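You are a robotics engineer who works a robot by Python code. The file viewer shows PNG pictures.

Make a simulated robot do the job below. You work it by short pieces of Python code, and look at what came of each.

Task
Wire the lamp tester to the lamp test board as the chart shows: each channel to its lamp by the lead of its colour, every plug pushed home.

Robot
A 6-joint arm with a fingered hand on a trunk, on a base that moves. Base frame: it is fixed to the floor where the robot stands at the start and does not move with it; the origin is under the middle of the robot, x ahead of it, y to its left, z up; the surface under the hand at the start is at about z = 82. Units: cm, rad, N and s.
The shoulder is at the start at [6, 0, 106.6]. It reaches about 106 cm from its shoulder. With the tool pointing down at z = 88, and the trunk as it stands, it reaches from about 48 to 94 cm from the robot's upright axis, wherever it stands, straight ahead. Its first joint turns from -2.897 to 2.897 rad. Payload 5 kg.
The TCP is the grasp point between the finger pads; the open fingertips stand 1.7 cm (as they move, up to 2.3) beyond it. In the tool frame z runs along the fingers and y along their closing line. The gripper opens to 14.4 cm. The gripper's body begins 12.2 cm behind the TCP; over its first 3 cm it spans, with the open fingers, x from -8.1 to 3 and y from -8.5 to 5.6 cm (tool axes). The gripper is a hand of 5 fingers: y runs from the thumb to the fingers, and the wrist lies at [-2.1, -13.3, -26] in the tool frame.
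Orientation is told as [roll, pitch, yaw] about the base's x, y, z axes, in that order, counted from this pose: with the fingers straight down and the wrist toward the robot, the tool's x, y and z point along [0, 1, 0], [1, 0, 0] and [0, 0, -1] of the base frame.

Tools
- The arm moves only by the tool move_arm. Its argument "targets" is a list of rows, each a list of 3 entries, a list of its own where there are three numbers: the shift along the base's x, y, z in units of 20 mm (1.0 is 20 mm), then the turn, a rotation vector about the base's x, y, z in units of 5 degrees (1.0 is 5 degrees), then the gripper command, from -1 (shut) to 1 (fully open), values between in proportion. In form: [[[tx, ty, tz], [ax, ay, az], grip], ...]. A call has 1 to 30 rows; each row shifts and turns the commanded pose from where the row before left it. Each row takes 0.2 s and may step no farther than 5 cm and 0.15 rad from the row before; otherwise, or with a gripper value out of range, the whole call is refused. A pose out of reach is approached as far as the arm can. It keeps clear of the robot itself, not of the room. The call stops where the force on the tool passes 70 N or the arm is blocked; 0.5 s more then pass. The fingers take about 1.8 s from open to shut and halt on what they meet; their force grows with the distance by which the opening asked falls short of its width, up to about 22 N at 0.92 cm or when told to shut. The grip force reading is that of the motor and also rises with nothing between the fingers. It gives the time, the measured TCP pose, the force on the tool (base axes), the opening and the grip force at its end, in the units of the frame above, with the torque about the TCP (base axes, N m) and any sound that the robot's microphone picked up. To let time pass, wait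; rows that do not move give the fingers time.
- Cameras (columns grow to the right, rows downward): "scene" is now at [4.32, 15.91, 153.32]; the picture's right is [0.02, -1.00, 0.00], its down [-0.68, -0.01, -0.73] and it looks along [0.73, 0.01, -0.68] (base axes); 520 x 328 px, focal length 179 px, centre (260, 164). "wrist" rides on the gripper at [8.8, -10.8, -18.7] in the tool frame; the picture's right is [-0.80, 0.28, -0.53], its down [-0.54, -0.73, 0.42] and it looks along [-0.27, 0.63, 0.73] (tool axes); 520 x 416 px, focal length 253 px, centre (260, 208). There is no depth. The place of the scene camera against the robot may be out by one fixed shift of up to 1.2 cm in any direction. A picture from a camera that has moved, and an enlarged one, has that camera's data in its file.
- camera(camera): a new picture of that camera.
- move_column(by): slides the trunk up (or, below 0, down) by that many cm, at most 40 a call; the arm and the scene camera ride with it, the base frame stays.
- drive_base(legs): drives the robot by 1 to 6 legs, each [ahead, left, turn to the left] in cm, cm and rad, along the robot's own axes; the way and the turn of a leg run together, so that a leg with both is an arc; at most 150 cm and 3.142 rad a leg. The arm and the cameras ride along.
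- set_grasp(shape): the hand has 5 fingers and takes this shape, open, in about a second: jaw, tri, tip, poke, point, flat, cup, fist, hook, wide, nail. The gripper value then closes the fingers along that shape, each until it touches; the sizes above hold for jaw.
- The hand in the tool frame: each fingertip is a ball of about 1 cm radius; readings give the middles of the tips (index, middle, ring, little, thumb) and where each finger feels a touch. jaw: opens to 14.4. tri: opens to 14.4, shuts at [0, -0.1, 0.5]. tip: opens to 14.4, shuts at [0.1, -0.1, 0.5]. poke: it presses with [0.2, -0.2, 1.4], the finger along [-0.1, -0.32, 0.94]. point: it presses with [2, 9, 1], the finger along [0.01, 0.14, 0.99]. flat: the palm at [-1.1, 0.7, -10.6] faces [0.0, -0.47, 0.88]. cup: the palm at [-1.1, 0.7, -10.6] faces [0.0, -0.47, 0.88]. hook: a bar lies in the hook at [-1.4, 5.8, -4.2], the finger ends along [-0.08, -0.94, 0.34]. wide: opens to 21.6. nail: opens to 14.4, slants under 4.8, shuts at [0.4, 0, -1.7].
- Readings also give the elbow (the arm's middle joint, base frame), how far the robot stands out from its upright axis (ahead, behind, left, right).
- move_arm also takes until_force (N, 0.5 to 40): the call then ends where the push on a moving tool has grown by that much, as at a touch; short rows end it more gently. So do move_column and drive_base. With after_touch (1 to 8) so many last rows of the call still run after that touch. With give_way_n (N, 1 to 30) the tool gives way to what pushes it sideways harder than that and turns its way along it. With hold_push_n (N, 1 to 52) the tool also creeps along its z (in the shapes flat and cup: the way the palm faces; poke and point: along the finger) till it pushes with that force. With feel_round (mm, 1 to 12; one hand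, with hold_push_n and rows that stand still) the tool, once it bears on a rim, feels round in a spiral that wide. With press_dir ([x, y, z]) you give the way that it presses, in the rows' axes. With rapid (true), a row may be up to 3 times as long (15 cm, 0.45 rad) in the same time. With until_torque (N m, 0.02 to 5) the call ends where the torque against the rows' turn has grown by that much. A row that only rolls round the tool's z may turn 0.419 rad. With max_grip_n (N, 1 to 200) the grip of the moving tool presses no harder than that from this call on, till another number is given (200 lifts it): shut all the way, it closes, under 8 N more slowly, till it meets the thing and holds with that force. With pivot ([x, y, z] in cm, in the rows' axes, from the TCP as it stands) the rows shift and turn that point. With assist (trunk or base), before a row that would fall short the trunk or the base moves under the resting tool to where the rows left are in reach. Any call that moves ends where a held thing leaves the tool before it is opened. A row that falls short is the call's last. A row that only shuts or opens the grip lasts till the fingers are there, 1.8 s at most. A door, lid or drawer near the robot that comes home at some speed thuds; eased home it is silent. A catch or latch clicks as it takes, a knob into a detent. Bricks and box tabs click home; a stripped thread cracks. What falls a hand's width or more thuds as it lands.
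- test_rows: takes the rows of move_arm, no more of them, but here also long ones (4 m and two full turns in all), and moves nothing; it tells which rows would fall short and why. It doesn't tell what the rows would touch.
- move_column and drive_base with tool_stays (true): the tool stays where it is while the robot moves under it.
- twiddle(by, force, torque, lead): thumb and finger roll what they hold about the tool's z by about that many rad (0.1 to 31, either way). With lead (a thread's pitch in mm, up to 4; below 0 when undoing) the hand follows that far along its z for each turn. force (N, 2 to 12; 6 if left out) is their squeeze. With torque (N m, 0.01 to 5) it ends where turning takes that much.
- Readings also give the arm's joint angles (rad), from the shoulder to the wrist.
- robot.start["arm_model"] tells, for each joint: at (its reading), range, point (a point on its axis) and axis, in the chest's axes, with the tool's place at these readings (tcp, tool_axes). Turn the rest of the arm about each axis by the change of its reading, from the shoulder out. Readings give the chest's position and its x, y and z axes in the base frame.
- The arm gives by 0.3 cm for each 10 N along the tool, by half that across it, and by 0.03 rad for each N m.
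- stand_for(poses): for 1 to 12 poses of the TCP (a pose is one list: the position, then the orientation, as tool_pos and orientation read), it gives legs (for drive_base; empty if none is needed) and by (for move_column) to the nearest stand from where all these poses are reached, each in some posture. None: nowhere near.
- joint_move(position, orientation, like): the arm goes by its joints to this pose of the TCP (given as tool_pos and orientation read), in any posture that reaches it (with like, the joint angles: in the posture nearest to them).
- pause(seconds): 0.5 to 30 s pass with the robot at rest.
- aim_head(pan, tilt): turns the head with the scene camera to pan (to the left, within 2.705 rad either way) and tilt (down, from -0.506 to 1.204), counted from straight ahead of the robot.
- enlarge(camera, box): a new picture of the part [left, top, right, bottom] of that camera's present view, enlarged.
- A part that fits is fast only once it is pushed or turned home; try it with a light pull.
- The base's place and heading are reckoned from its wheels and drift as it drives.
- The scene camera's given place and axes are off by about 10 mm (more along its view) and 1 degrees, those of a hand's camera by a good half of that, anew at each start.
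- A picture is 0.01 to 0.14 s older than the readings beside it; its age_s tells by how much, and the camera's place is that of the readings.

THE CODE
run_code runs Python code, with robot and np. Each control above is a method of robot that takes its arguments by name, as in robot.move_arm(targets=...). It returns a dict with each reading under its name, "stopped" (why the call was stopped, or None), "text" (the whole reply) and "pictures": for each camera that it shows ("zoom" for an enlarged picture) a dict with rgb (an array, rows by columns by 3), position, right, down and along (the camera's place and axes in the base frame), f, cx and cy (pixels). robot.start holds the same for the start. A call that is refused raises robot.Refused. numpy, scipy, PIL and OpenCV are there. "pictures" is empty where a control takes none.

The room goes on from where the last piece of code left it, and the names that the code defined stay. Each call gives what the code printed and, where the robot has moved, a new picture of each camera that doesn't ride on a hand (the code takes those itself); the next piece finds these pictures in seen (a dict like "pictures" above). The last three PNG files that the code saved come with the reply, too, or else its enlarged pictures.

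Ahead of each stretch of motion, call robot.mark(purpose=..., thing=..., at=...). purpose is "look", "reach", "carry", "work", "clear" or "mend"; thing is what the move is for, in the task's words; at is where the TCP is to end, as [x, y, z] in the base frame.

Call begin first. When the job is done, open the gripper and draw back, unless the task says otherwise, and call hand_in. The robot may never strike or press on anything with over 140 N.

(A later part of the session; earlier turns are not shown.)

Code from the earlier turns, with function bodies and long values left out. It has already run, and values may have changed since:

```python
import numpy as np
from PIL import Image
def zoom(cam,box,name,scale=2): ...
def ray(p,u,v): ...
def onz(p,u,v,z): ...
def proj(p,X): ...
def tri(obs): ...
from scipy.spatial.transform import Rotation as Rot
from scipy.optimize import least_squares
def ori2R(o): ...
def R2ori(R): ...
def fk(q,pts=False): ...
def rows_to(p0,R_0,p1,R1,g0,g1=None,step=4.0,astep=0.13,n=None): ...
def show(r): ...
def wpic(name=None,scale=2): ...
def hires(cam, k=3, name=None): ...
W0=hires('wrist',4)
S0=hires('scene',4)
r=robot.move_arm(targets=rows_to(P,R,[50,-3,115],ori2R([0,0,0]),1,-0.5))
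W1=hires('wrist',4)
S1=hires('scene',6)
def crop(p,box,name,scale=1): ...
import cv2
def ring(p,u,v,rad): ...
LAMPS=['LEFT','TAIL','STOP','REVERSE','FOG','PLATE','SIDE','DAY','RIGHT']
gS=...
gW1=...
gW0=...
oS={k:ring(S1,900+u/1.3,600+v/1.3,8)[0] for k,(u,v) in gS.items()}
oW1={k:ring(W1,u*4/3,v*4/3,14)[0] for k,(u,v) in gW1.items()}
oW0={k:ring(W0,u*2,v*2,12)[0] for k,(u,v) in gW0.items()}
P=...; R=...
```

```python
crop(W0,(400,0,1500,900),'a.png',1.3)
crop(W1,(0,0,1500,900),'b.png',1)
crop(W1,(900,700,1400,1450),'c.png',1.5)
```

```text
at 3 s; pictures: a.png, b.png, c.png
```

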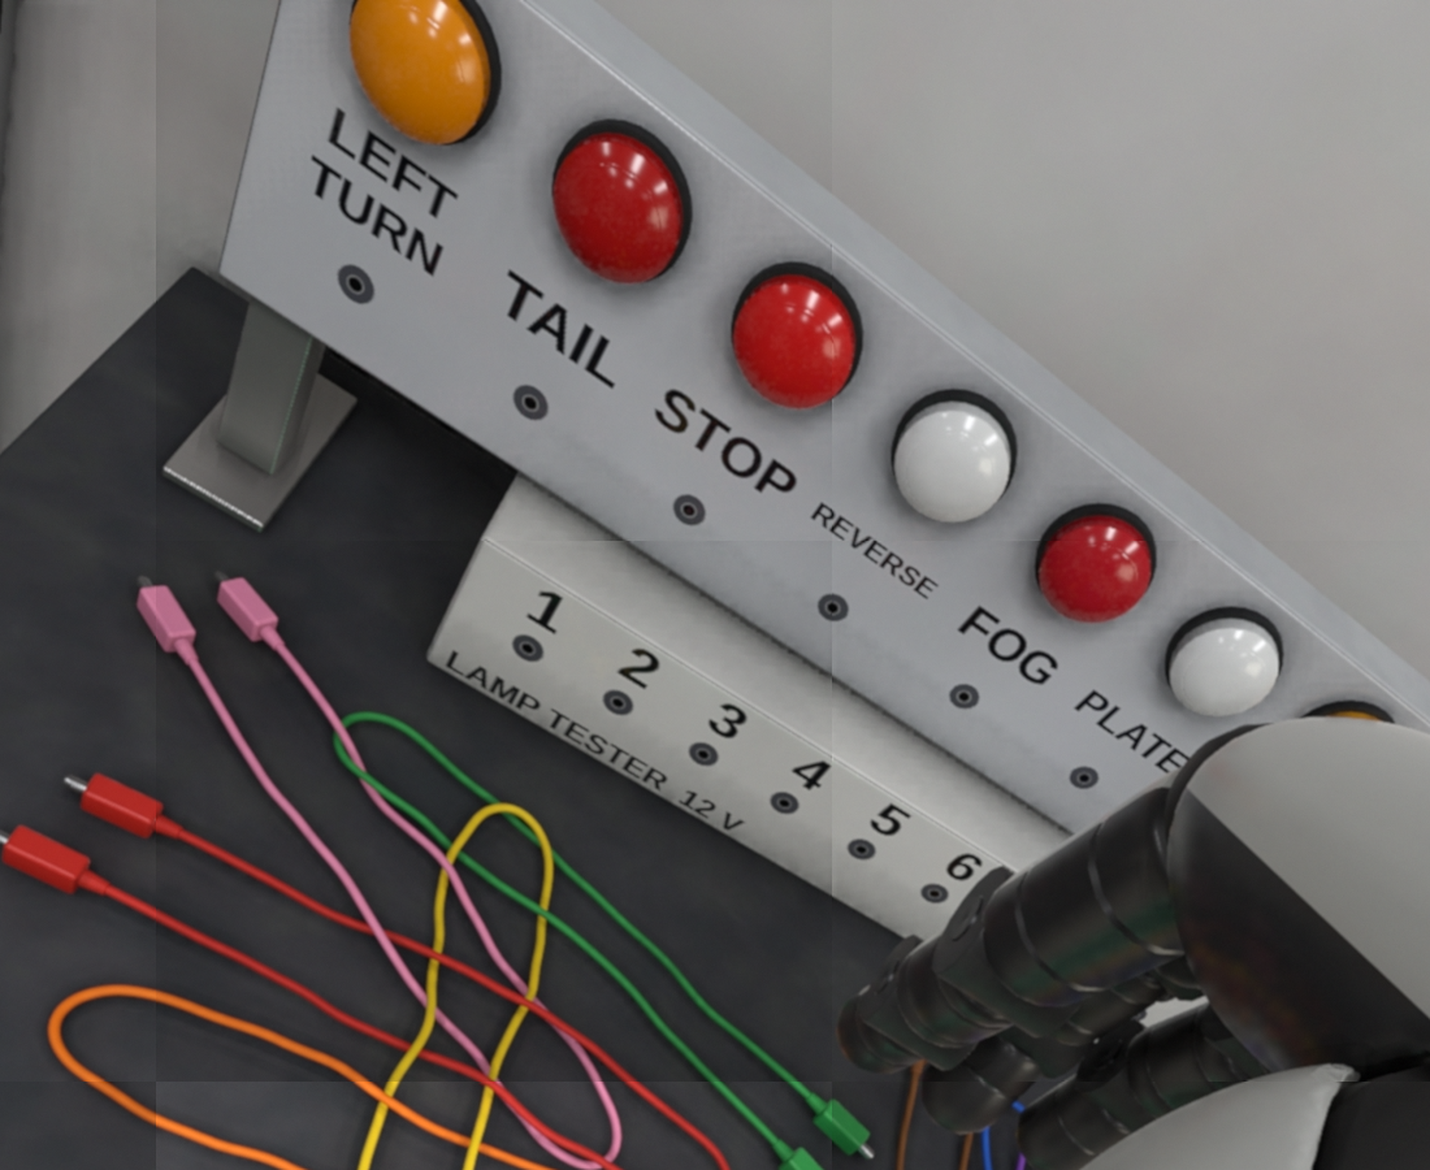

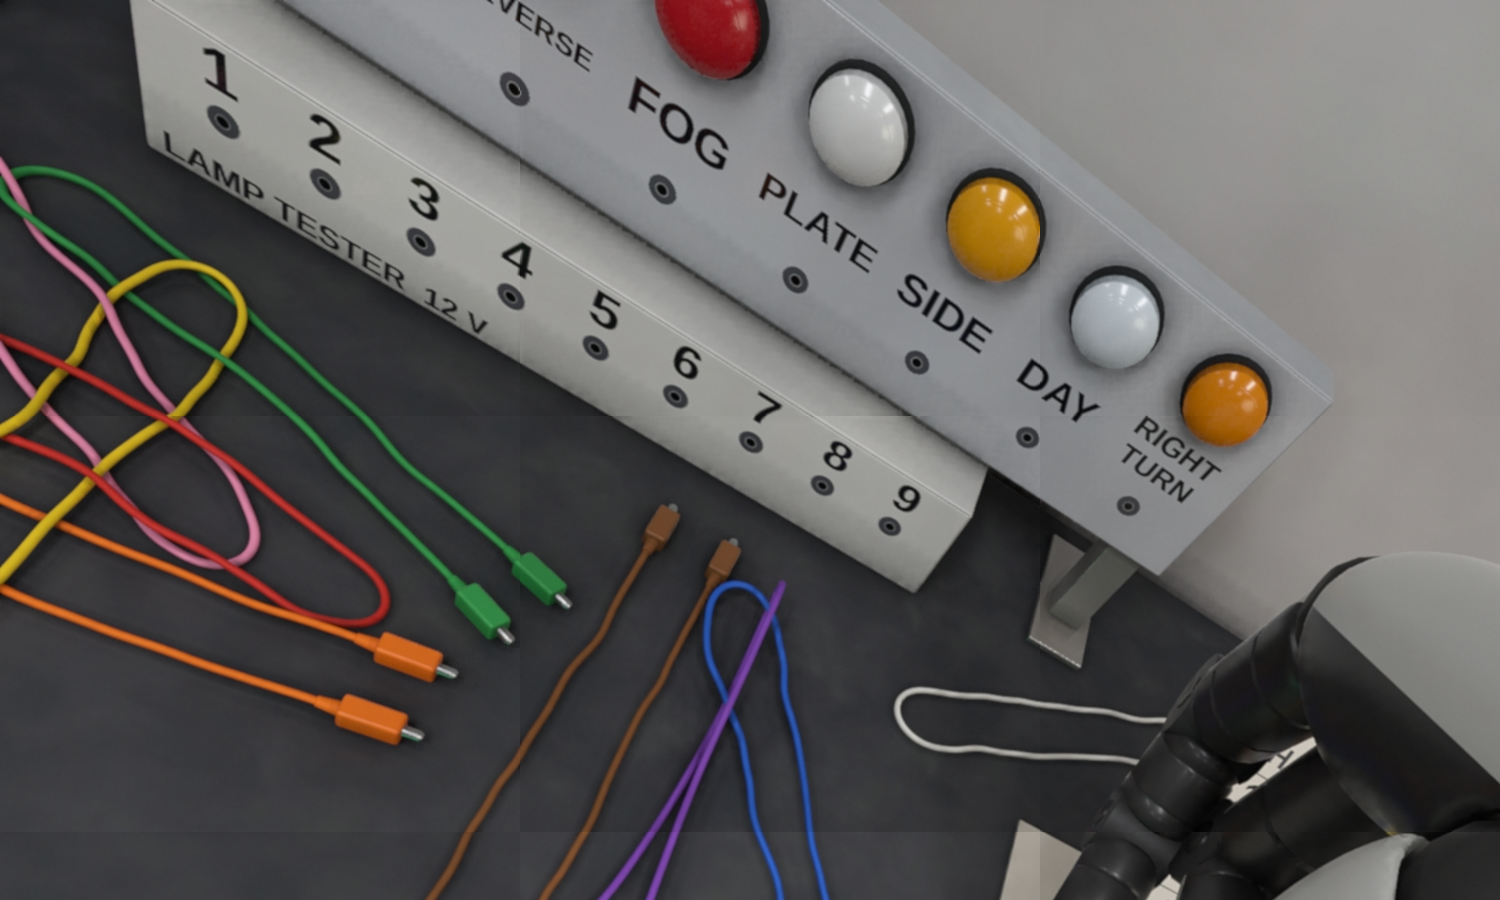

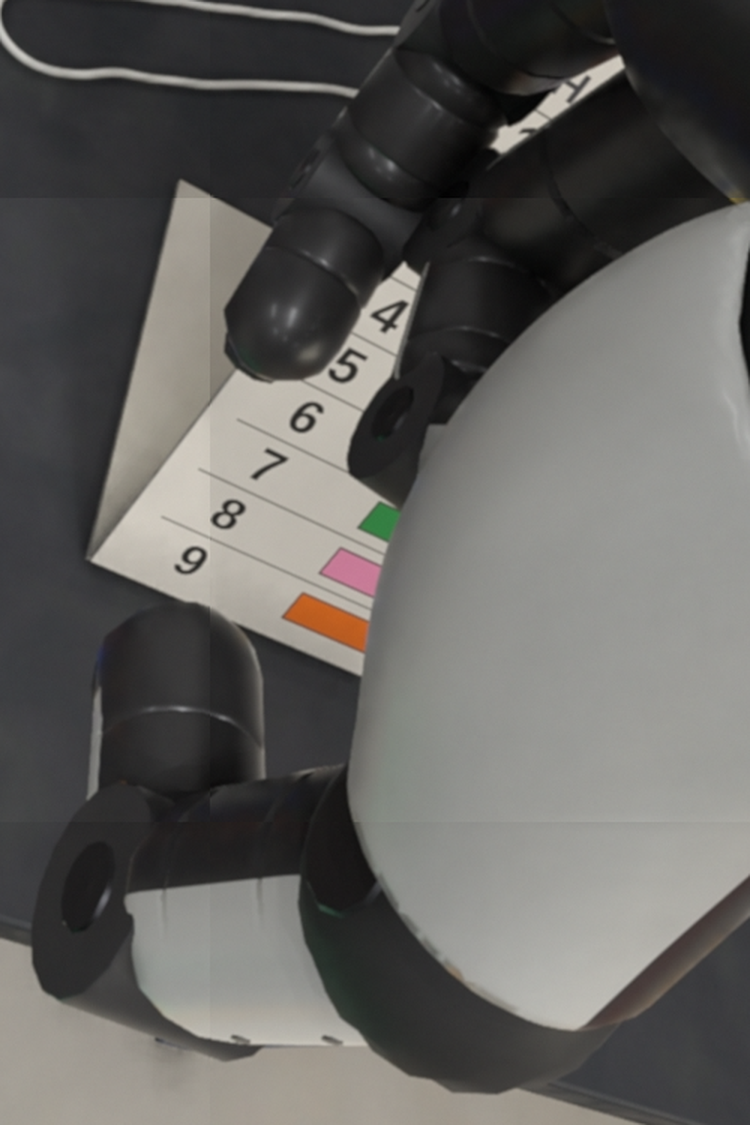

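```python
WP=np.array([8.75,-10.66,-18.7])
_R1=W1['tool'][1]
def camR(p): return np.array([p['right'],p['down'],p['along']],float).T
def orth(M):
    U,_,V=np.linalg.svd(M);return U@V
CAL=dict(w=np.zeros(6),s=np.zeros(6))
def corr(p,cal=None):
    cal=CAL if cal is None else cal
    q=dict(p);C=orth(camR(p))
    c=cal['w'] if 'tool' in p else cal['s']
    q['position']=np.array(p['position'])+C@c[:3]
    C=C@Rot.from_rotvec(c[3:]).as_matrix()
    q['right'],q['down'],q['along']=C.T
    return q
s_=lambda u,v:(900+u/1.3,600+v/1.3)
w_=lambda u,v:(400+u/1.3,v/1.3)
oS.update(tBL=s_(431,432),tTL=s_(405,343),tTR=s_(1061,292),tBR=s_(1052,381),bBL=s_(213,310),bTL=s_(126,93),bTR=s_(1275,25),bBR=s_(1231,236),fL1=s_(246,430),fL2=s_(310,426),fR1=s_(1158,358),fR2=s_(1218,354),cFL=s_(1348,689),cBL=s_(1257,490))
oW0.update(tBL=w_(427,659),tTL=w_(481,537),bBL=w_(219,272),fL1=w_(164,472),fL2=w_(260,530),cFL=(1200+310*640/1040,1000+452*640/1040))
oW1.update(tBL=(149,146),tTR=(972,515),tBR=(915,591),bTR=(1333,402),bBR=(1160,574),fR1=(1029,640),fR2=(1081,669),cBL=(1020,820),cFL=(900+88/1.5,700+560/1.5))
names=['x0','y0','z0','th','pt','dx','dy','dz','pl','zt','tw','th_','bw','bz0','bz1','tf','bf','f1x','f1y','f2y','c1x','c1y','c2x','c2y']
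g0=np.array([93,27,85.5,.16,5.2,5,0,8.7,8.7,81,25,8,40,9,28,0,0,2,33,29,-23,-44,-5,-44.])
def model(g):
    G=dict(zip(names,g));O=g[:3];th=G['th'];f=np.array([np.cos(th),np.sin(th),0]);l=np.array([-np.sin(th),np.cos(th),0]);up=np.array([0,0,1.])
    M={}
    for k in range(1,10): M[k]=O+l*(5-k)*G['pt']
    for i,n in enumerate(LAMPS): M[n]=O+f*G['dx']+l*(G['dy']+(4-i)*G['pl'])+up*G['dz']
    B=np.array([O[0],O[1],G['zt']])
    for a,s in (('L',1),('R',-1)):
        M['tB'+a]=B+f*G['tf']+l*s*G['tw'];M['tT'+a]=M['tB'+a]+up*G['th_']
        M['bB'+a]=B+f*(G['dx']+G['tf'])+l*(G['dy']+s*G['bw'])+up*G['bz0'];M['bT'+a]=M['bB'+a]+up*(G['bz1']-G['bz0'])
    M['fL1']=B+f*G['f1x']+l*(G['dy']+G['f1y']);M['fL2']=B+f*G['f1x']+l*(G['dy']+G['f2y'])
    M['fR2']=B+f*G['f1x']+l*(G['dy']-G['f1y']);M['fR1']=B+f*G['f1x']+l*(G['dy']-G['f2y'])
    M['cFL']=B+f*G['c1x']+l*G['c1y'];M['cBL']=B+f*G['c2x']+l*G['c2y']
    return M
VIEWS=[(S1,oS),(W0,oW0),(W1,oW1)]
def res(x,verbose=False):
    g=x[:len(names)];cal=dict(w=x[-12:-6],s=x[-6:]);M=model(g);out=[]
    for p,o in VIEWS:
        q=corr(p,cal)
        for k,uv in o.items():
            e=proj(q,M[k])-np.array(uv);sg=0.6 if (k in LAMPS or isinstance(k,int)) else 1.5
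            out+=list(e/sg)
            if verbose: print(k,e.round(1),end=' ')
        if verbose: print()
    out+=list(cal['w'][:3]/0.4)+list(cal['w'][3:]/0.008)+list(cal['s'][:3]/1.0)+list(cal['s'][3:]/0.015)+[g[16],g[15]/0.2]
    return np.array(out)
sol=least_squares(res,np.r_[g0,np.zeros(12)])
x=sol.x;cov=np.linalg.inv(sol.jac.T@sol.jac);sd=np.sqrt(np.diag(cov))
for n,a,b in zip(names+['w']*6+['s']*6,x,sd): print(n,round(a,4),round(b,4))
res(x,True);print(sol.cost)
```

```text
x0 92.5259 0.4367
y0 27.7751 0.3837
z0 86.0286 0.4518
th 0.1576 0.0008
pt 5.1902 0.0041
dx 4.9764 0.0724
dy -0.0172 0.0134
dz 8.7108 0.0496
pl 8.5762 0.0051
zt 81.7507 0.4473
tw 24.8479 0.0466
th_ 8.7406 0.0939
bw 39.7371 0.066
bz0 9.546 0.1039
bz1 27.1756 0.1005
tf 0.0997 0.112
bf -0.0 1.0
f1x 2.1502 0.1368
f1y 39.4119 0.0732
f2y 34.5186 0.0695
c1x -33.6666 0.1047
c1y -36.8974 0.1225
c2x -14.5009 0.1454
c2y -37.2215 0.1069
w -0.0758 0.3742
w 0.1788 0.3769
w -0.3269 0.3723
w 0.007 0.0038
w 0.0013 0.0025
w -0.0041 0.0016
s 0.5795 0.4724
s -0.962 0.5638
s 2.1378 0.3876
s -0.001 0.0056
s -0.0203 0.0029
s -0.0112 0.0009
LEFT [0.  0.1] TAIL [0.3 0.1] STOP [0.2 0.1] REVERSE [0.1 0. ] FOG [ 0. -0.] PLATE [ 0.4 -0. ] SIDE [-0.1  0. ] DAY [-0.3 -0. ] RIGHT [-0.4 -0.1] 1 [-0.1  0.1] 2 [-0.   0.1] 3 [-0.   0.1] 4 [0.  0.1] 5 [-0.1  0. ] 6 [-0.   0.1] 7 [-0.  0.] 8 [-0.1 -0. ] 9 [ 0.  -0.1] tBL [ 0.2 -0.3] tTL [ 0.8 -0.9] tTR [0.5 0.7] tBR [-0.3  0.8] bBL [-1.8 -0.8] bTL [-0.3 -0.5] bTR [-0.6 -0.3] bBR [-0.3 -0.2] fL1 [-0.  -0.1] fL2 [-0.3 -0.9] fR1 [ 1.8 -0.3] fR2 [-0.4 -0.7] cFL [0.7 0.4] cBL [ 0.  -0.3] 
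LEFT [-0.8  0.2] TAIL [-0.1  0.2] STOP [-0.1 -0.1] REVERSE [ 0.3 -0.3] FOG [ 0.5 -0.4] PLATE [ 1.2 -0.2] 1 [-0.5  0.2] 2 [-0.3  0.1] 3 [-0.1  0. ] 4 [ 0.2 -0. ] 5 [ 0.3 -0.1] 6 [ 0.6 -0.1] tBL [-0.7  0. ] tTL [2.1 0.2] bBL [ 0.1 -0.2] fL1 [-1.8  0.1] fL2 [-0. -0.] cFL [-1.2 -1.3] 
REVERSE [0.2 0.1] FOG [0.1 0.1] PLATE [0.5 0.4] SIDE [-0.2  0. ] DAY [-0.4  0. ] RIGHT [-0.3  0.1] 1 [ 0.3 -0. ] 2 [ 0.2 -0. ] 3 [ 0.1 -0.1] 4 [-0.  -0.1] 5 [-0.  -0.1] 6 [-0.1 -0. ] 7 [-0.2 -0. ] 8 [-0.2 -0. ] 9 [0.1 0.2] tBL [-0.4 -2.4] tTR [-0.8  0.4] tBR [-0.7  1.7] bTR [-0.5  0.3] bBR [-1.4  0.8] fR1 [-1.1 -1.3] fR2 [-2.3 -0.1] cBL [-0.1  0.1] cFL [0.3 0.9] 
23.350704096666245
at 3 s; pictures: none, as the robot has not moved
```

```python
Gx=x[:len(names)].copy();CAL=dict(w=x[-12:-6].copy(),s=x[-6:].copy())
SOCK=model(Gx);TH=Gx[3];ZT=Gx[9]
FW=np.array([np.cos(TH),np.sin(TH),0]);LF=np.array([-np.sin(TH),np.cos(TH),0]);UP=np.array([0,0,1.])
ORG=np.array([Gx[0],Gx[1],ZT])
def T2B(f,l,h=0): return ORG+FW*f+LF*l+UP*h
def B2T(X): X=np.asarray(X)-ORG;return np.array([X@FW,X@LF,X@UP]).T
from PIL import ImageDraw
def topdown(p,fr,lr,h=0.5,s=12,name=None,grid=5):
    q=corr(p)
    ff=np.arange(fr[1],fr[0],-1/s);ll=np.arange(lr[1],lr[0],-1/s)
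    Fm,Lm=np.meshgrid(ff,ll,indexing='ij')
    X=ORG+Fm[...,None]*FW+Lm[...,None]*LF+UP*h
    uv=proj(q,X).astype(np.float32)-0.5
    im=Image.fromarray(cv2.remap(q['rgb'],uv[...,0],uv[...,1],cv2.INTER_CUBIC))
    d=ImageDraw.Draw(im)
    if grid:
        for f in np.arange(np.ceil(fr[0]/grid)*grid,fr[1],grid):
            d.text((0,(fr[1]-f)*s),'%g'%f,fill=(0,255,255))
            for l in np.arange(np.ceil(lr[0]/grid)*grid,lr[1],grid):
                a,b=(lr[1]-l)*s,(fr[1]-f)*s;d.line([a-2,b,a+2,b],fill=(0,255,255));d.line([a,b-2,a,b+2],fill=(0,255,255))
        for l in np.arange(np.ceil(lr[0]/grid)*grid,lr[1],grid): d.text(((lr[1]-l)*s,0),'%g'%l,fill=(0,255,255))
    if name: im.save(name)
    return im
topdown(S1,(-52,18),(-80,52),name='a.png')
print('robot in table frame',B2T([0,0,0]))
q=corr(S1)
for n,(u,v) in dict(chartFR=(1740+1074/1.6,660+688/1.6),edge1=s_(900,915),edge2=s_(1560,848),backL=s_(220,322),left=s_(0,915),back=s_(1280,245)).items(): print(n,B2T(onz(q,u,v,ZT)))
```

```text
robot in table frame [-95.74 -12.91 -81.75]
chartFR [-34.44 -79.33   0.  ]
edge1 [-46.15  -5.78   0.  ]
edge2 [-46.56 -44.7    0.  ]
backL [17.3  44.51  0.  ]
left [-39.92  44.77   0.  ]
back [ 17.31 -50.13   0.  ]
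at 3 s; pictures: a.png
```

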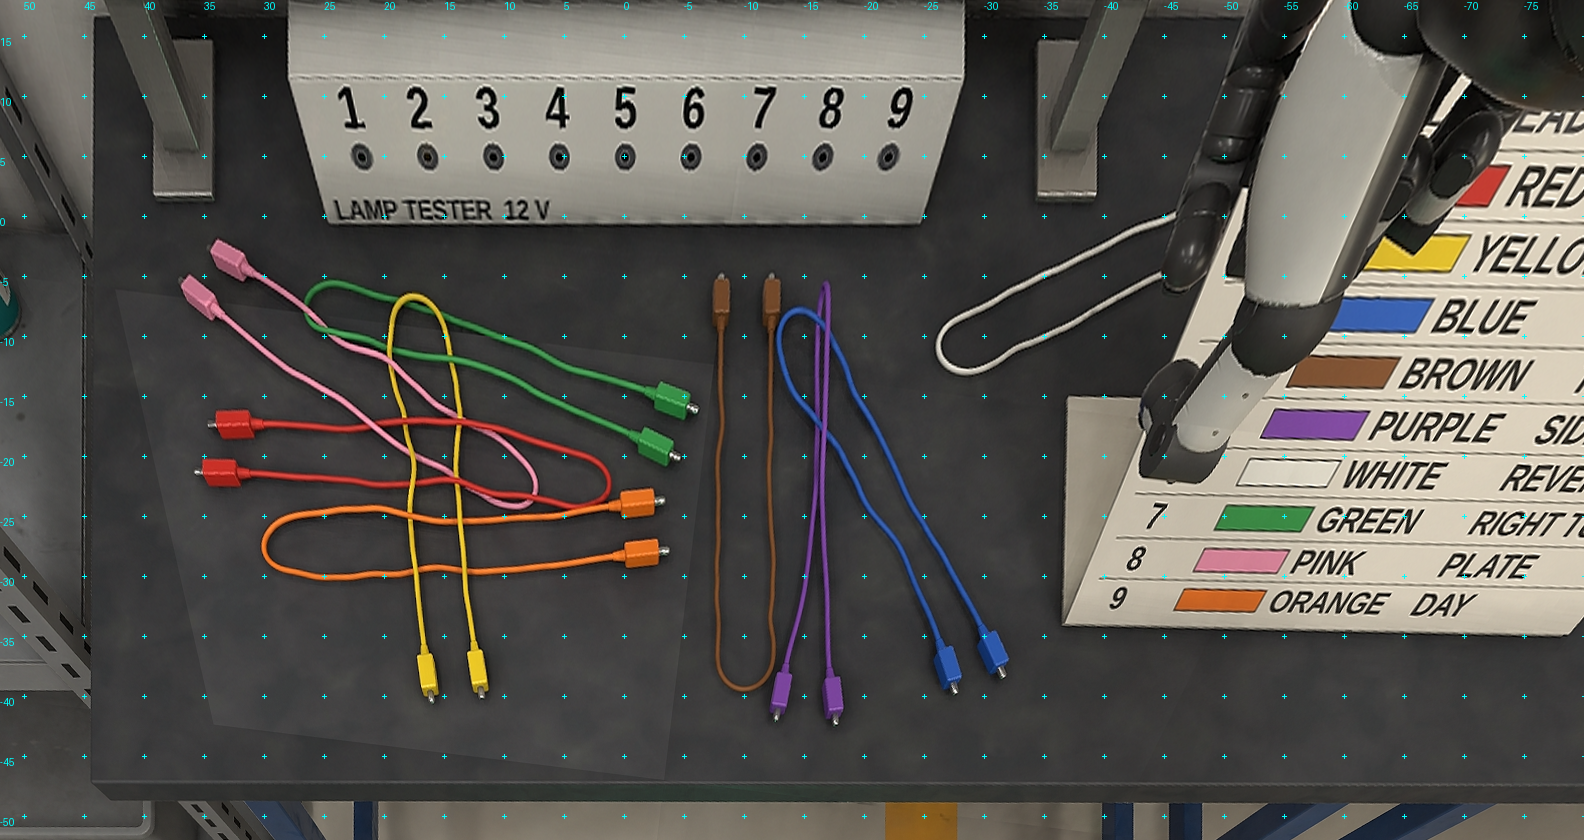

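```python
za=zoom('wrist',[75,130,155,194],'a.png',2)
zb=zoom('wrist',[110,235,190,299],'b.png',2)
zc=zoom('scene',[200,175,262,214],'c.png',2)
for z in (za,zb): z['tool']=W1['tool']
```

```text
at 3 s; pictures: a.png, b.png, c.png
```

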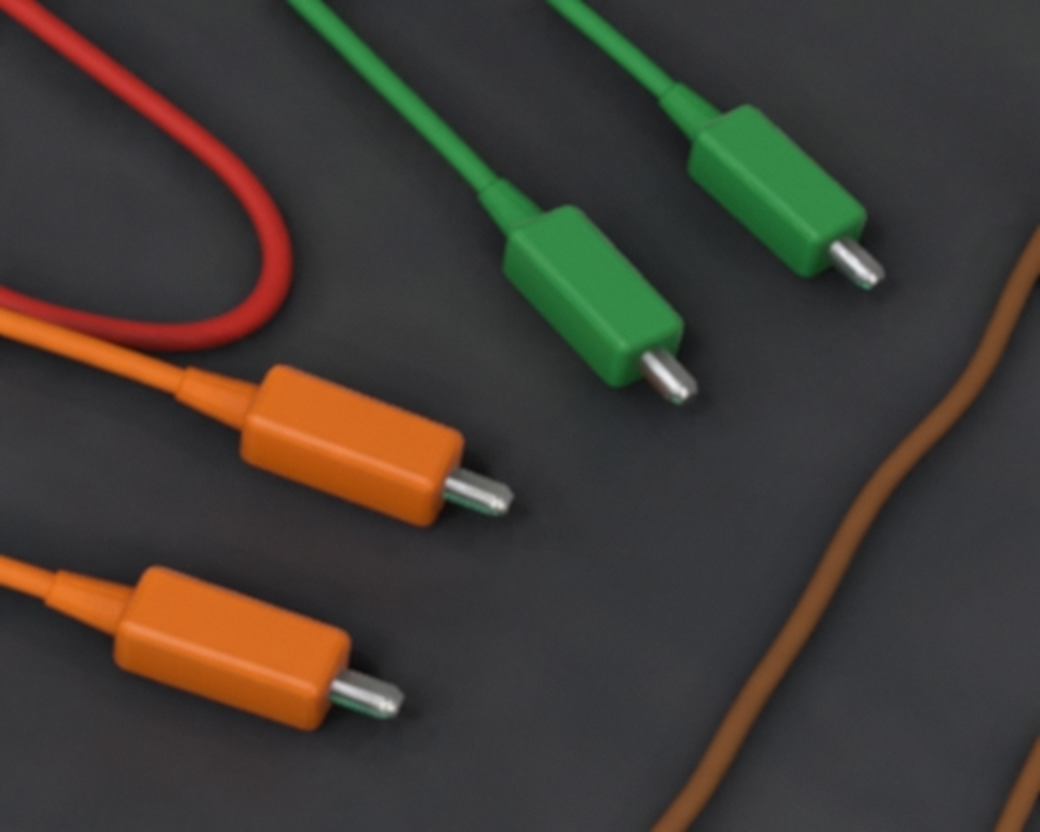

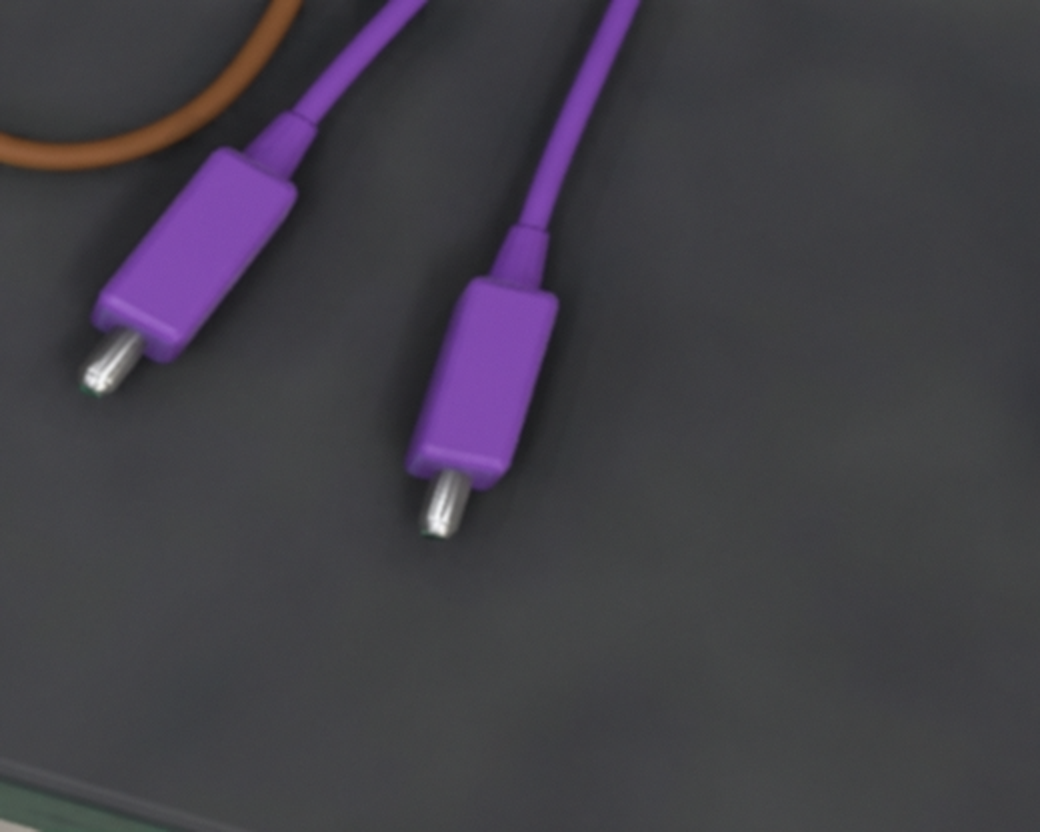

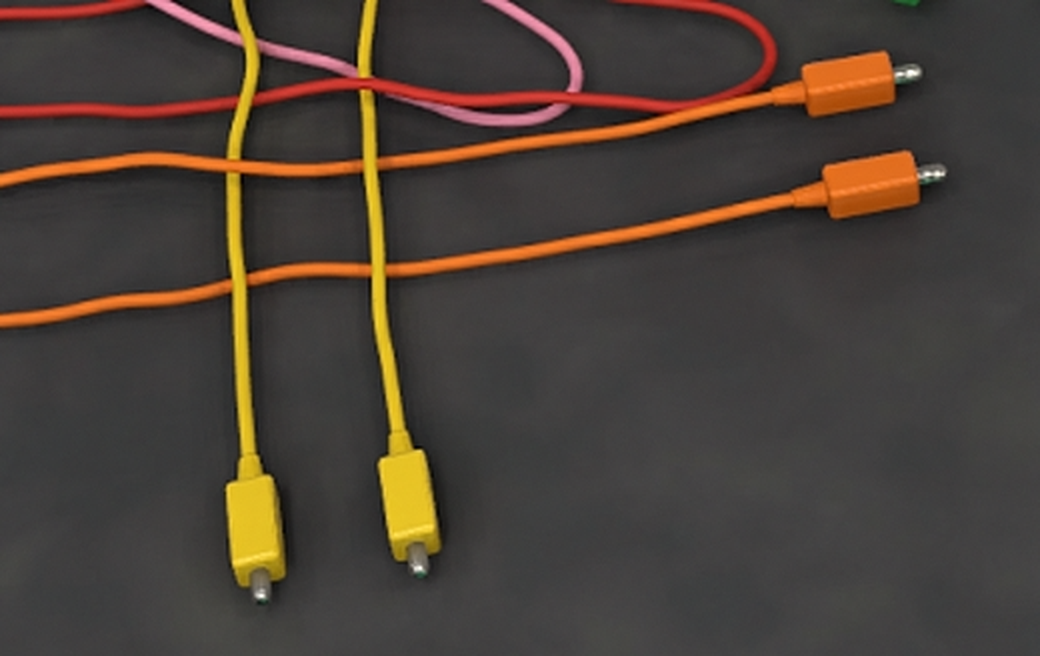

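```python
from scipy.spatial import ConvexHull
_sph=np.array([[np.cos(a)*np.cos(b),np.sin(a)*np.cos(b),np.sin(b)] for a in np.arange(0,6.28,np.pi/6) for b in np.linspace(-np.pi/2,np.pi/2,7)])
_cir=np.array([[0,np.cos(a),np.sin(a)] for a in np.arange(0,6.28,np.pi/8)])
DIM=dict(L=2.8,W=1.3,H=1.3,r=0.15,pl=1.0,pr=0.25,bl=1.0,b0=0.38,b1=0.27)
def plugparts(D):
    c=np.array([[a,b,cc] for a in(-1,1) for b in(-1,1) for cc in(-1,1)])*(np.array([D['L'],D['W'],D['H']])/2-D['r'])
    body=(c[:,None]+_sph[None]*D['r']).reshape(-1,3)
    boot=np.r_[_cir*D['b0']+[-D['L']/2,0,0],_cir*D['b1']+[-D['L']/2-D['bl'],0,0]]
    pin=np.r_[_cir*D['pr']+[D['L']/2,0,0],_cir*D['pr']+[D['L']/2+D['pl']-0.17,0,0],_cir*D['pr']*0.5+[D['L']/2+D['pl'],0,0]]
    return body,boot,pin
def hull2(q,X):
    uv=proj(q,X);h=ConvexHull(uv);return uv[h.vertices],h.equations
def sdist(eq,pts): return (pts@eq[:,:2].T+eq[:,2]).max(1)
def cmask(rgb,ref,thr=0.5):
    # chroma match to the reference colour
    a=cv2.GaussianBlur(rgb.astype(np.float32),(0,0),0.8)
    ch=a-a.mean(2,keepdims=True);rc=np.array(ref,float)-np.mean(ref)
    amp=ch@rc/(rc@rc);cos=(ch@rc)/(np.linalg.norm(ch,axis=2)*np.linalg.norm(rc)+1e-6)
    return (amp>thr)&(cos>0.93)
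def contour_pts(m):
    cs,_=cv2.findContours(m.astype(np.uint8),cv2.RETR_LIST,cv2.CHAIN_APPROX_NONE)
    return np.concatenate([c[:,0] for c in cs]).astype(float)+0.5
def drawplug(q,C,Rp,D=None,im=None,s=1,off=(0,0)):
    D=DIM if D is None else D
    d=ImageDraw.Draw(im)
    for part in plugparts(D):
        v,_=hull2(q,C+part@Rp.T);v=(v-off)*s
        d.line([tuple(a) for a in np.r_[v,v[:1]]],fill=(0,255,255),width=1)
def Rz(a): return Rot.from_rotvec([0,0,a]).as_matrix()
items=[(za,(232,640),(225,110,35),-90),(za,(352,445),(225,110,35),-90),(za,(592,295),(55,145,70),-110),(za,(778,190),(55,145,70),-108),(zb,(197,250),(130,70,175),170),(zb,(483,380),(130,70,175),-178),(zc,(255,530),(225,195,45),-175),(zc,(408,503),(225,195,45),-175)]
data=[];x0=[2.8,1.3,1.3]
for z,(u,v),ref,ang in items:
    q=corr(z);C=onz(q,u/2,v/2,ZT+0.65);pts=contour_pts(cmask(z['rgb'],ref,0.42))
    Rp=Rz(TH+np.radians(ang));b,bo,pi=plugparts(DIM)
    sc=q['f']/np.linalg.norm(C-q['position'])
    k=(np.abs(sdist(hull2(q,C+b@Rp.T)[1],pts))<0.3*sc)&(sdist(hull2(q,C+bo@Rp.T)[1],pts)>0.15*sc)&(sdist(hull2(q,C+pi@Rp.T)[1],pts)>0.2*sc)
    data.append((q,pts[k],sc));x0+=[C[0],C[1],TH+np.radians(ang)]
def rs(x):
    D=dict(DIM,L=x[0],W=x[1],H=x[2]);b=plugparts(D)[0];out=[]
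    for i,(q,pts,sc) in enumerate(data):
        a=x[3+3*i:6+3*i];C=np.array([a[0],a[1],ZT+x[2]/2])
        out+=list((sdist(hull2(q,C+b@Rz(a[2]).T)[1],pts)+0.5)/sc)
    return np.array(out)
so=least_squares(rs,x0,loss='soft_l1',f_scale=0.02,diff_step=1e-5);print(so.x[:3],np.std(so.fun))
DIM.update(L=so.x[0],W=so.x[1],H=so.x[2])
ims={id(z):Image.fromarray(z['rgb']).resize((z['rgb'].shape[1]*2,z['rgb'].shape[0]*2),Image.LANCZOS) for z in (za,zb,zc)}
for i,(z,*_) in enumerate(items):
    a=so.x[3+3*i:6+3*i];C=np.array([a[0],a[1],ZT+so.x[2]/2]);print(B2T(C),np.degrees(a[2]-TH))
    drawplug(corr(z),C,Rz(a[2]),im=ims[id(z)],s=2)
for n,z in zip('abc',(za,zb,zc)): ims[id(z)].save(n+'.png')
```

```text
[2.74 1.28 1.23] 0.0371063233708004
[-28.17  -1.54   0.62] -83.47623720008995
[-24.    -1.18   0.62] -83.59792507930142
[-19.29  -2.67   0.62] -116.27888326563495
[-15.48  -4.05   0.62] -110.94486810945892
[-39.76 -13.14   0.62] 169.4436751421631
[-40.11 -17.47   0.62] -173.0432864153986
[-38.25  16.38   0.62] -172.08202295842028
[-37.91  12.2    0.62] -171.56137186250703
at 3 s; pictures: a.png, b.png, c.png
```

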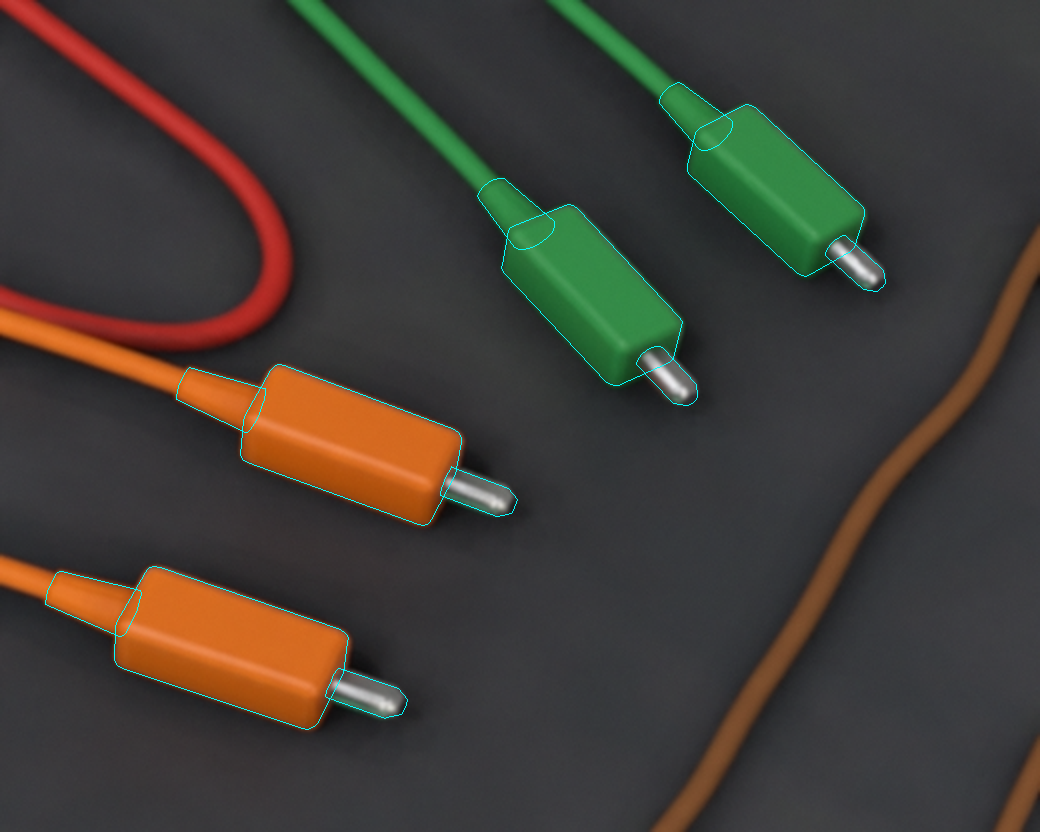

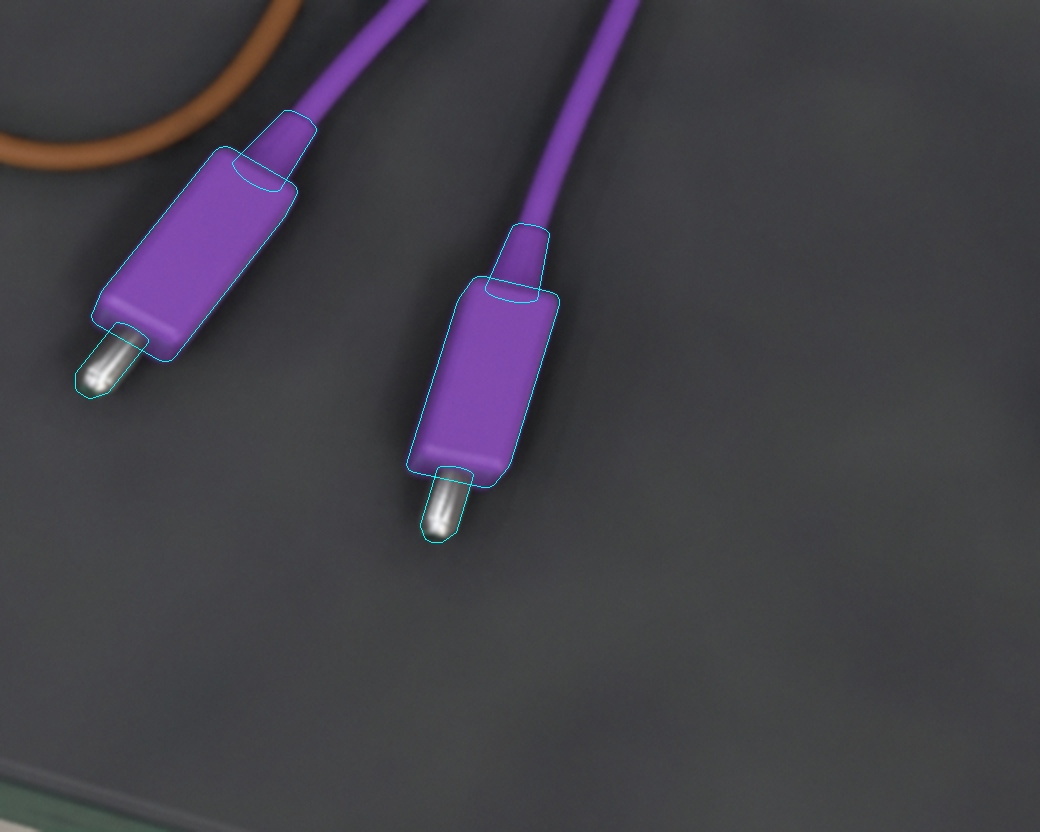

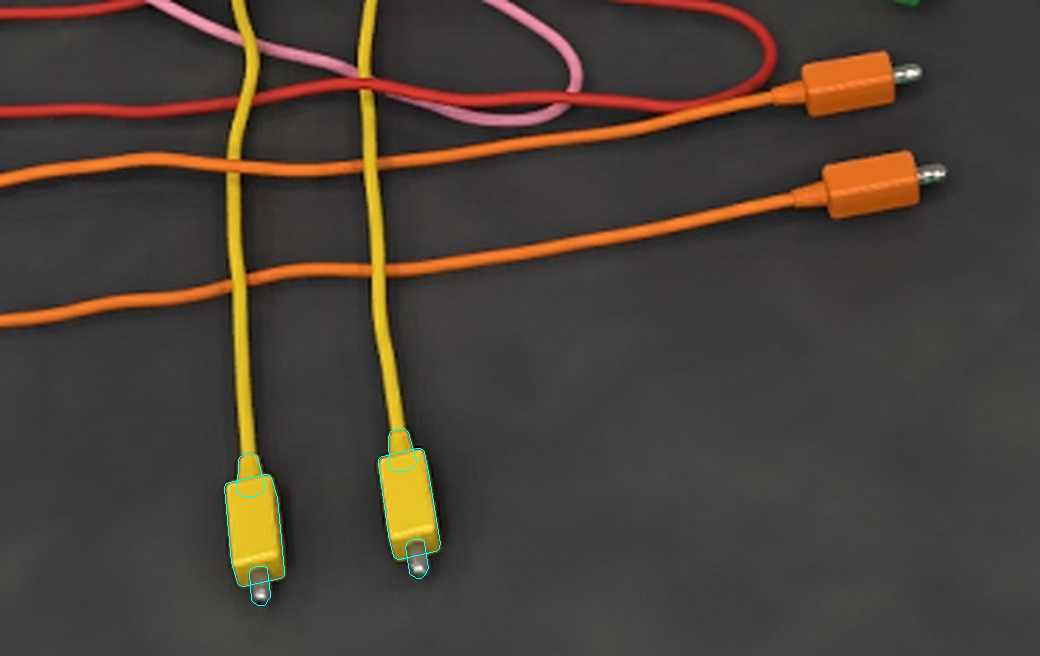

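```python
zf=zoom('wrist',[215,195,345,365],'a.png',3);zf['tool']=W1['tool']
zh=zoom('scene',[305,105,375,180],'b.png',3.5)
print(zf['rgb'].shape,zh['rgb'].shape)
P,R=W1['tool']
for z,n,s in ((zf,'a.png',3),(zh,'b.png',3.5)):
    im=Image.fromarray((255*(np.asarray(Image.open(n))/255.)**0.6).astype(np.uint8));d=ImageDraw.Draw(im);q=corr(z)
    for t in r['fingertips']:
        X=P+R@np.array(t);u,v=proj(q,X)*s;rr=s*q['f']/((X-q['position'])@q['along'])
        d.ellipse([u-rr,v-rr,u+rr,v+rr],outline=(0,255,255))
    im.save(n)
# lamp domes: centre of the rim and the dome outline
def onface(q,u,v,f):
    o,d=ray(q,u,v);return o+d*(f-(o-ORG)@FW)/(d@FW)
q=corr(S1)
for uv in ((722,71),(682,112),(763,112),(722,150)): print(B2T(onface(q,*s_(*uv),5.0)))
q=corr(W1)
for uv in ((995,168),(946,225),(1046,225),(995,283)): print(B2T(onface(q,*uv,5.0)))
```

```text
(416, 520, 3) (328, 520, 3)
[ 5.   -0.11 26.19]
[ 5.    2.94 23.29]
[ 5.   -2.81 22.9 ]
[ 5.    0.33 20.11]
[  5.   -15.6   25.77]
[  5.   -14.76  21.51]
[  5.   -19.49  25.02]
[  5.   -18.75  20.44]
at 3 s; pictures: a.png, b.png
```

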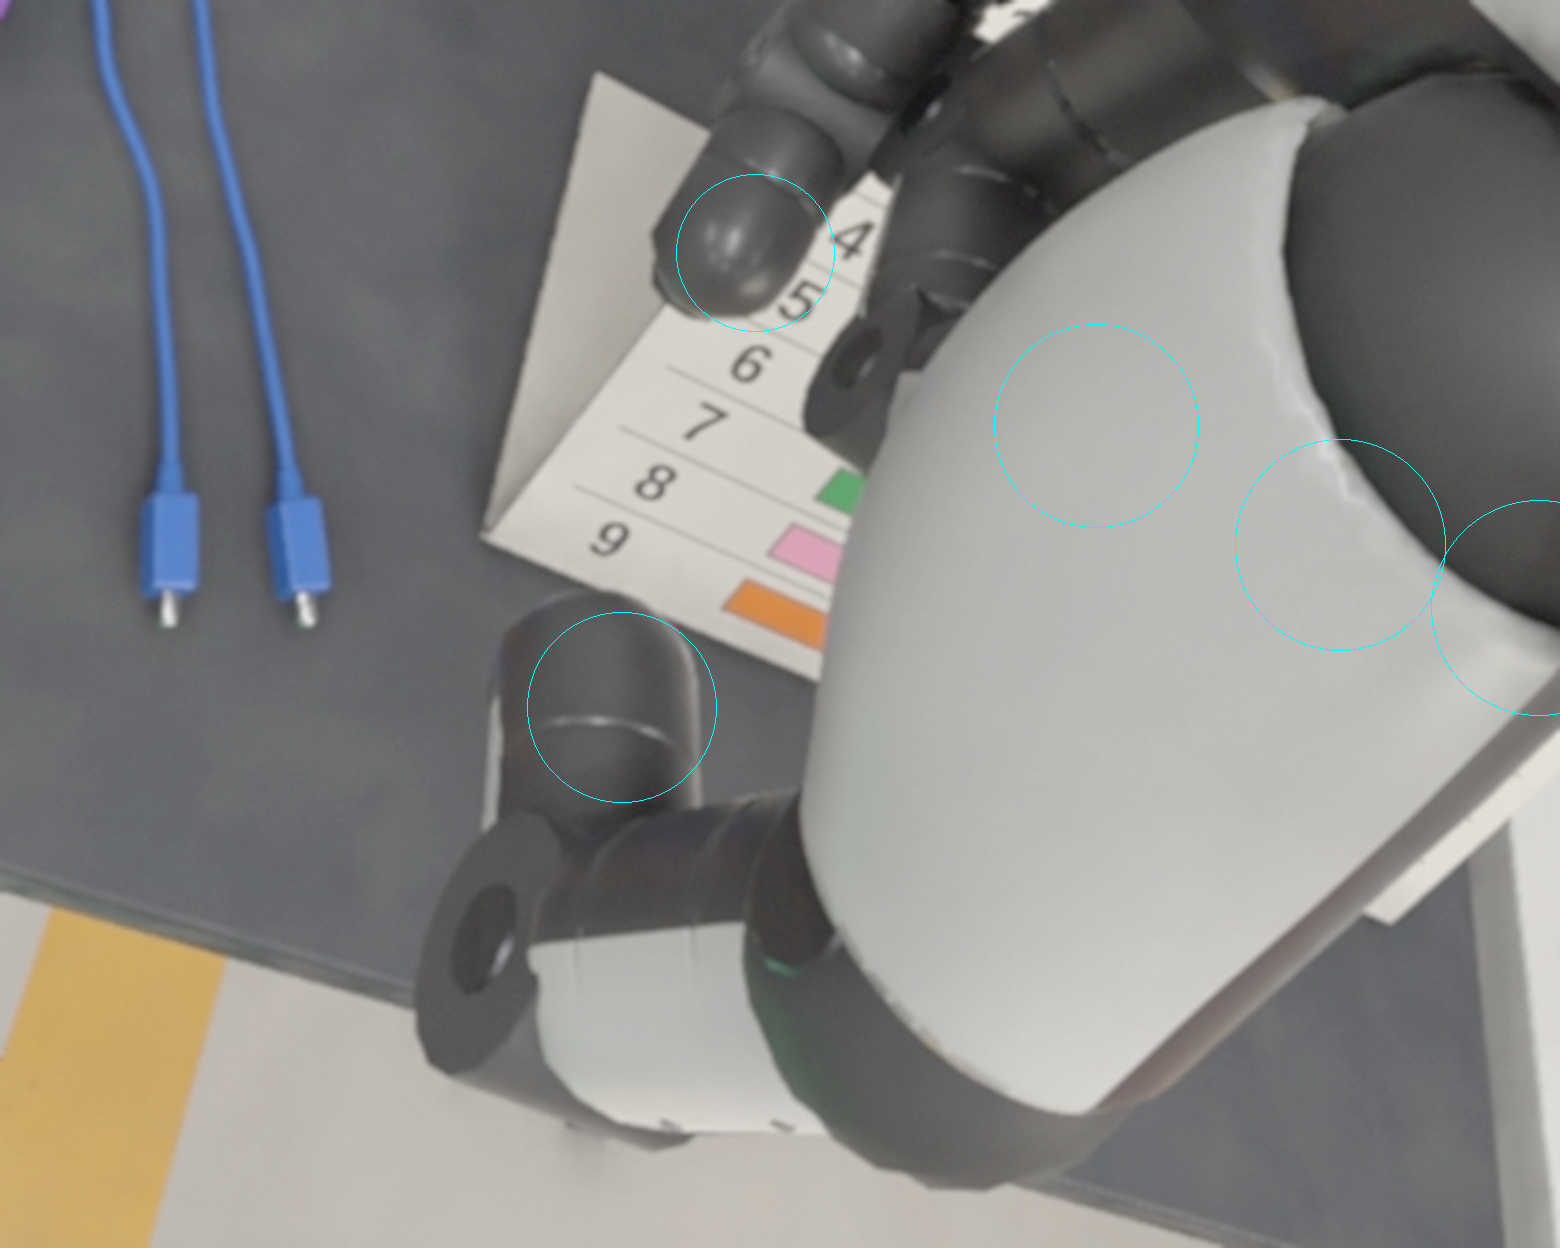

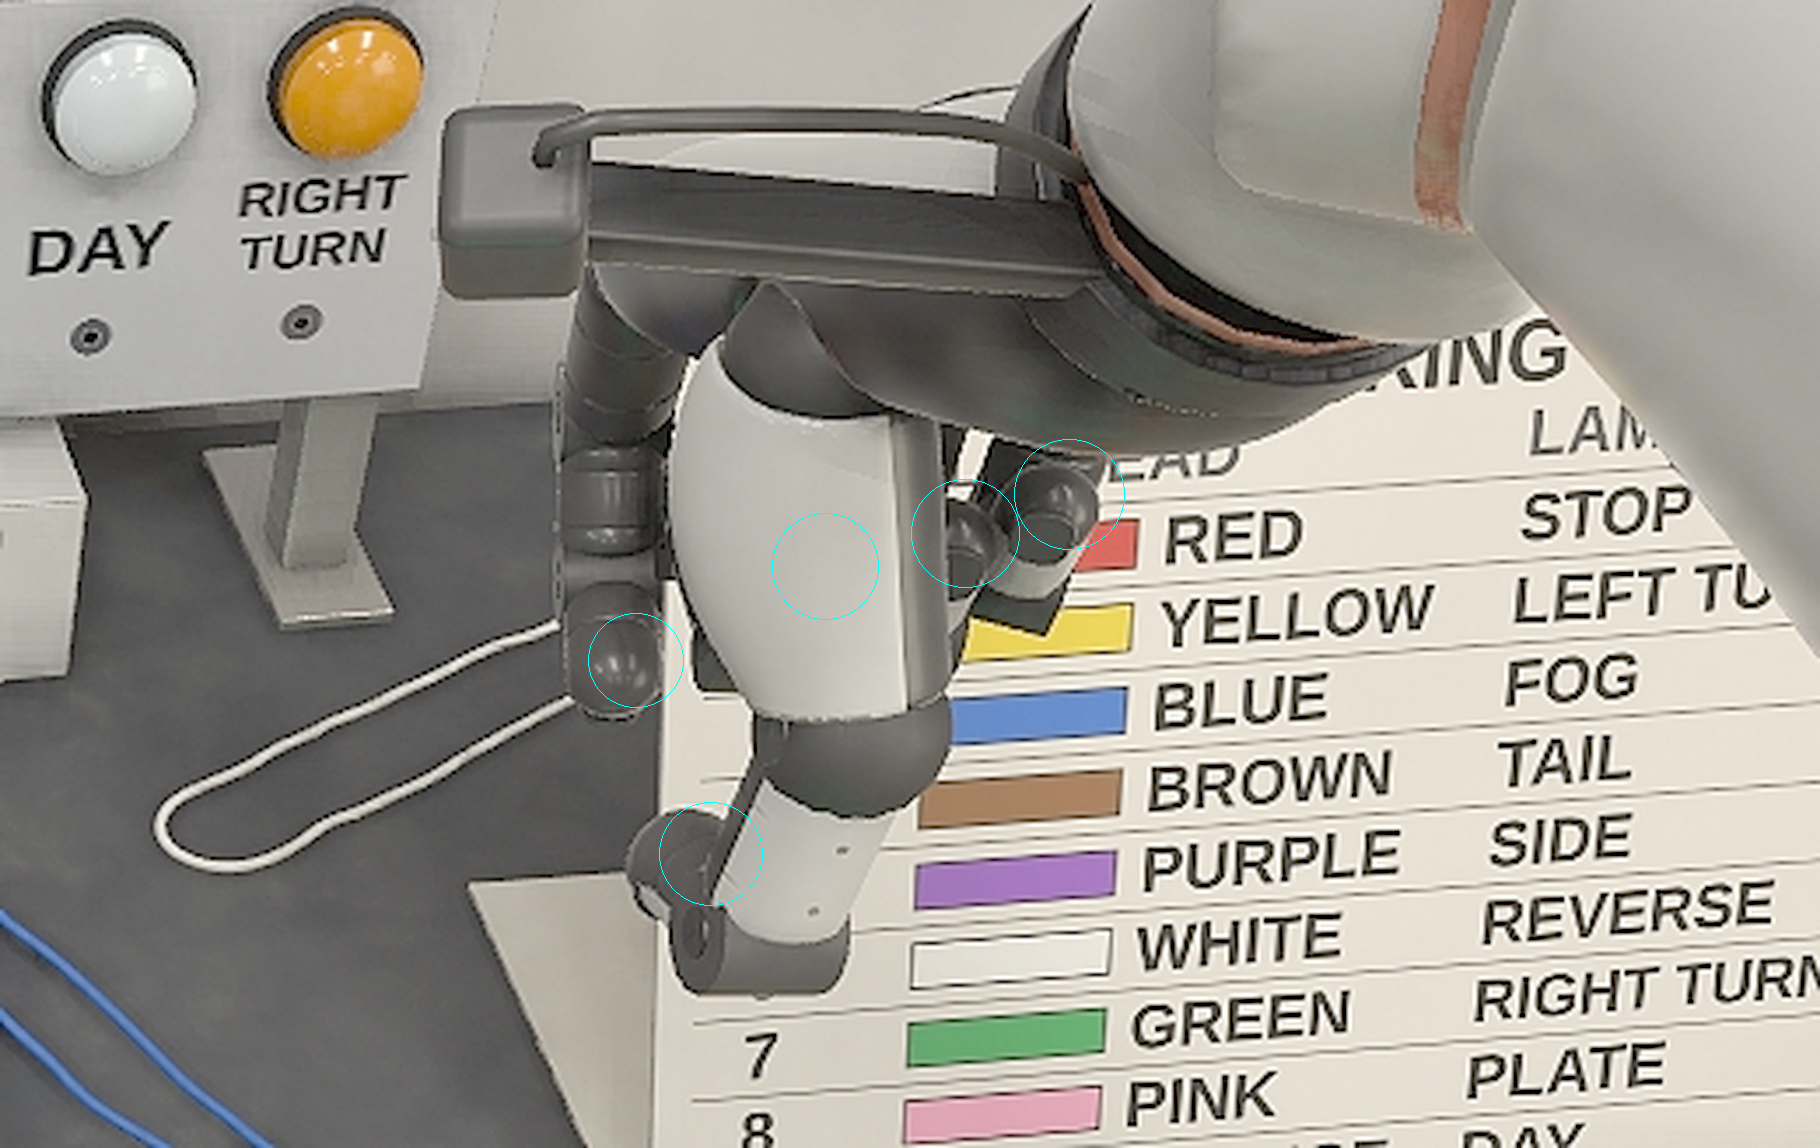

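```python
qf,qh=corr(zf),corr(zh)
def tt(a,b):
    X,e=tri([(qf,a[0]/3,a[1]/3),(qh,b[0]/3.5,b[1]/3.5)]);return R.T@(X-P),np.round(e,2)
print('thumb IP disc',tt((483,937),(698,935)))
print('index tip',tt((730,245),(617,665)))
print('index end',tt((690,315),(612,716)))
print('thumb screw',tt((672,1125),(814,911)),tt((783,1127),(842,850)))
print('mid DIP',tt((830,440),(700,688)))
for nm,uv in dict(littleDIP=(1045,635),littleDIP2=(975,615),littletip=(1055,495)).items():
    o,d=ray(qh,uv[0]/3.5,uv[1]/3.5);print(nm,[R.T@(o+d*s-P) for s in (56,58,60,62)])
for nm,uv in dict(camL=(443,120),camR=(585,110),camB=(445,290)).items():
    o,d=ray(qh,uv[0]/3.5,uv[1]/3.5);print(nm,[R.T@(o+d*s-P) for s in (38,40,42,44)])
crop(S1,(0,0,1200,1700),'a.png',0.75)
crop(W0,(0,0,700,900),'b.png',1)
```

```text
thumb IP disc (array([ 1.18, -6.14, -2.3 ]), array([0.06, 0.06]))
index tip (array([ 0.65,  2.82, -1.65]), array([0.03, 0.03]))
index end (array([ 0.62,  2.1 , -0.88]), array([0.13, 0.13]))
thumb screw (array([-0.18, -7.29, -4.06]), array([0.07, 0.07])) (array([-0.24, -7.33, -5.55]), array([0.07, 0.07]))
mid DIP (array([ 0.02, -0.45, -3.77]), array([0.22, 0.22]))
littleDIP [array([-4.69, -2.82, -6.88]), array([-5.52, -1.36, -5.79]), array([-6.36,  0.09, -4.7 ]), array([-7.19,  1.54, -3.61])]
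littleDIP2 [array([-3.61, -2.23, -6.86]), array([-4.4 , -0.75, -5.77]), array([-5.2 ,  0.72, -4.68]), array([-6.  ,  2.2 , -3.59])]
littletip [array([-4.66, -1.34, -8.93]), array([-5.49,  0.16, -7.91]), array([-6.33,  1.67, -6.9 ]), array([-7.16,  3.18, -5.88])]
camL [array([ 10.09, -10.51, -20.7 ]), array([  9.64,  -8.77, -19.82]), array([  9.19,  -7.03, -18.94]), array([  8.73,  -5.29, -18.06])]
camR [array([  8.41, -10.83, -21.02]), array([  7.87,  -9.1 , -20.16]), array([  7.33,  -7.38, -19.3 ]), array([  6.79,  -5.66, -18.44])]
camB [array([  9.9 , -11.57, -18.84]), array([  9.43,  -9.88, -17.86]), array([  8.97,  -8.2 , -16.89]), array([  8.51,  -6.52, -15.91])]
at 3 s; pictures: a.png, b.png
```

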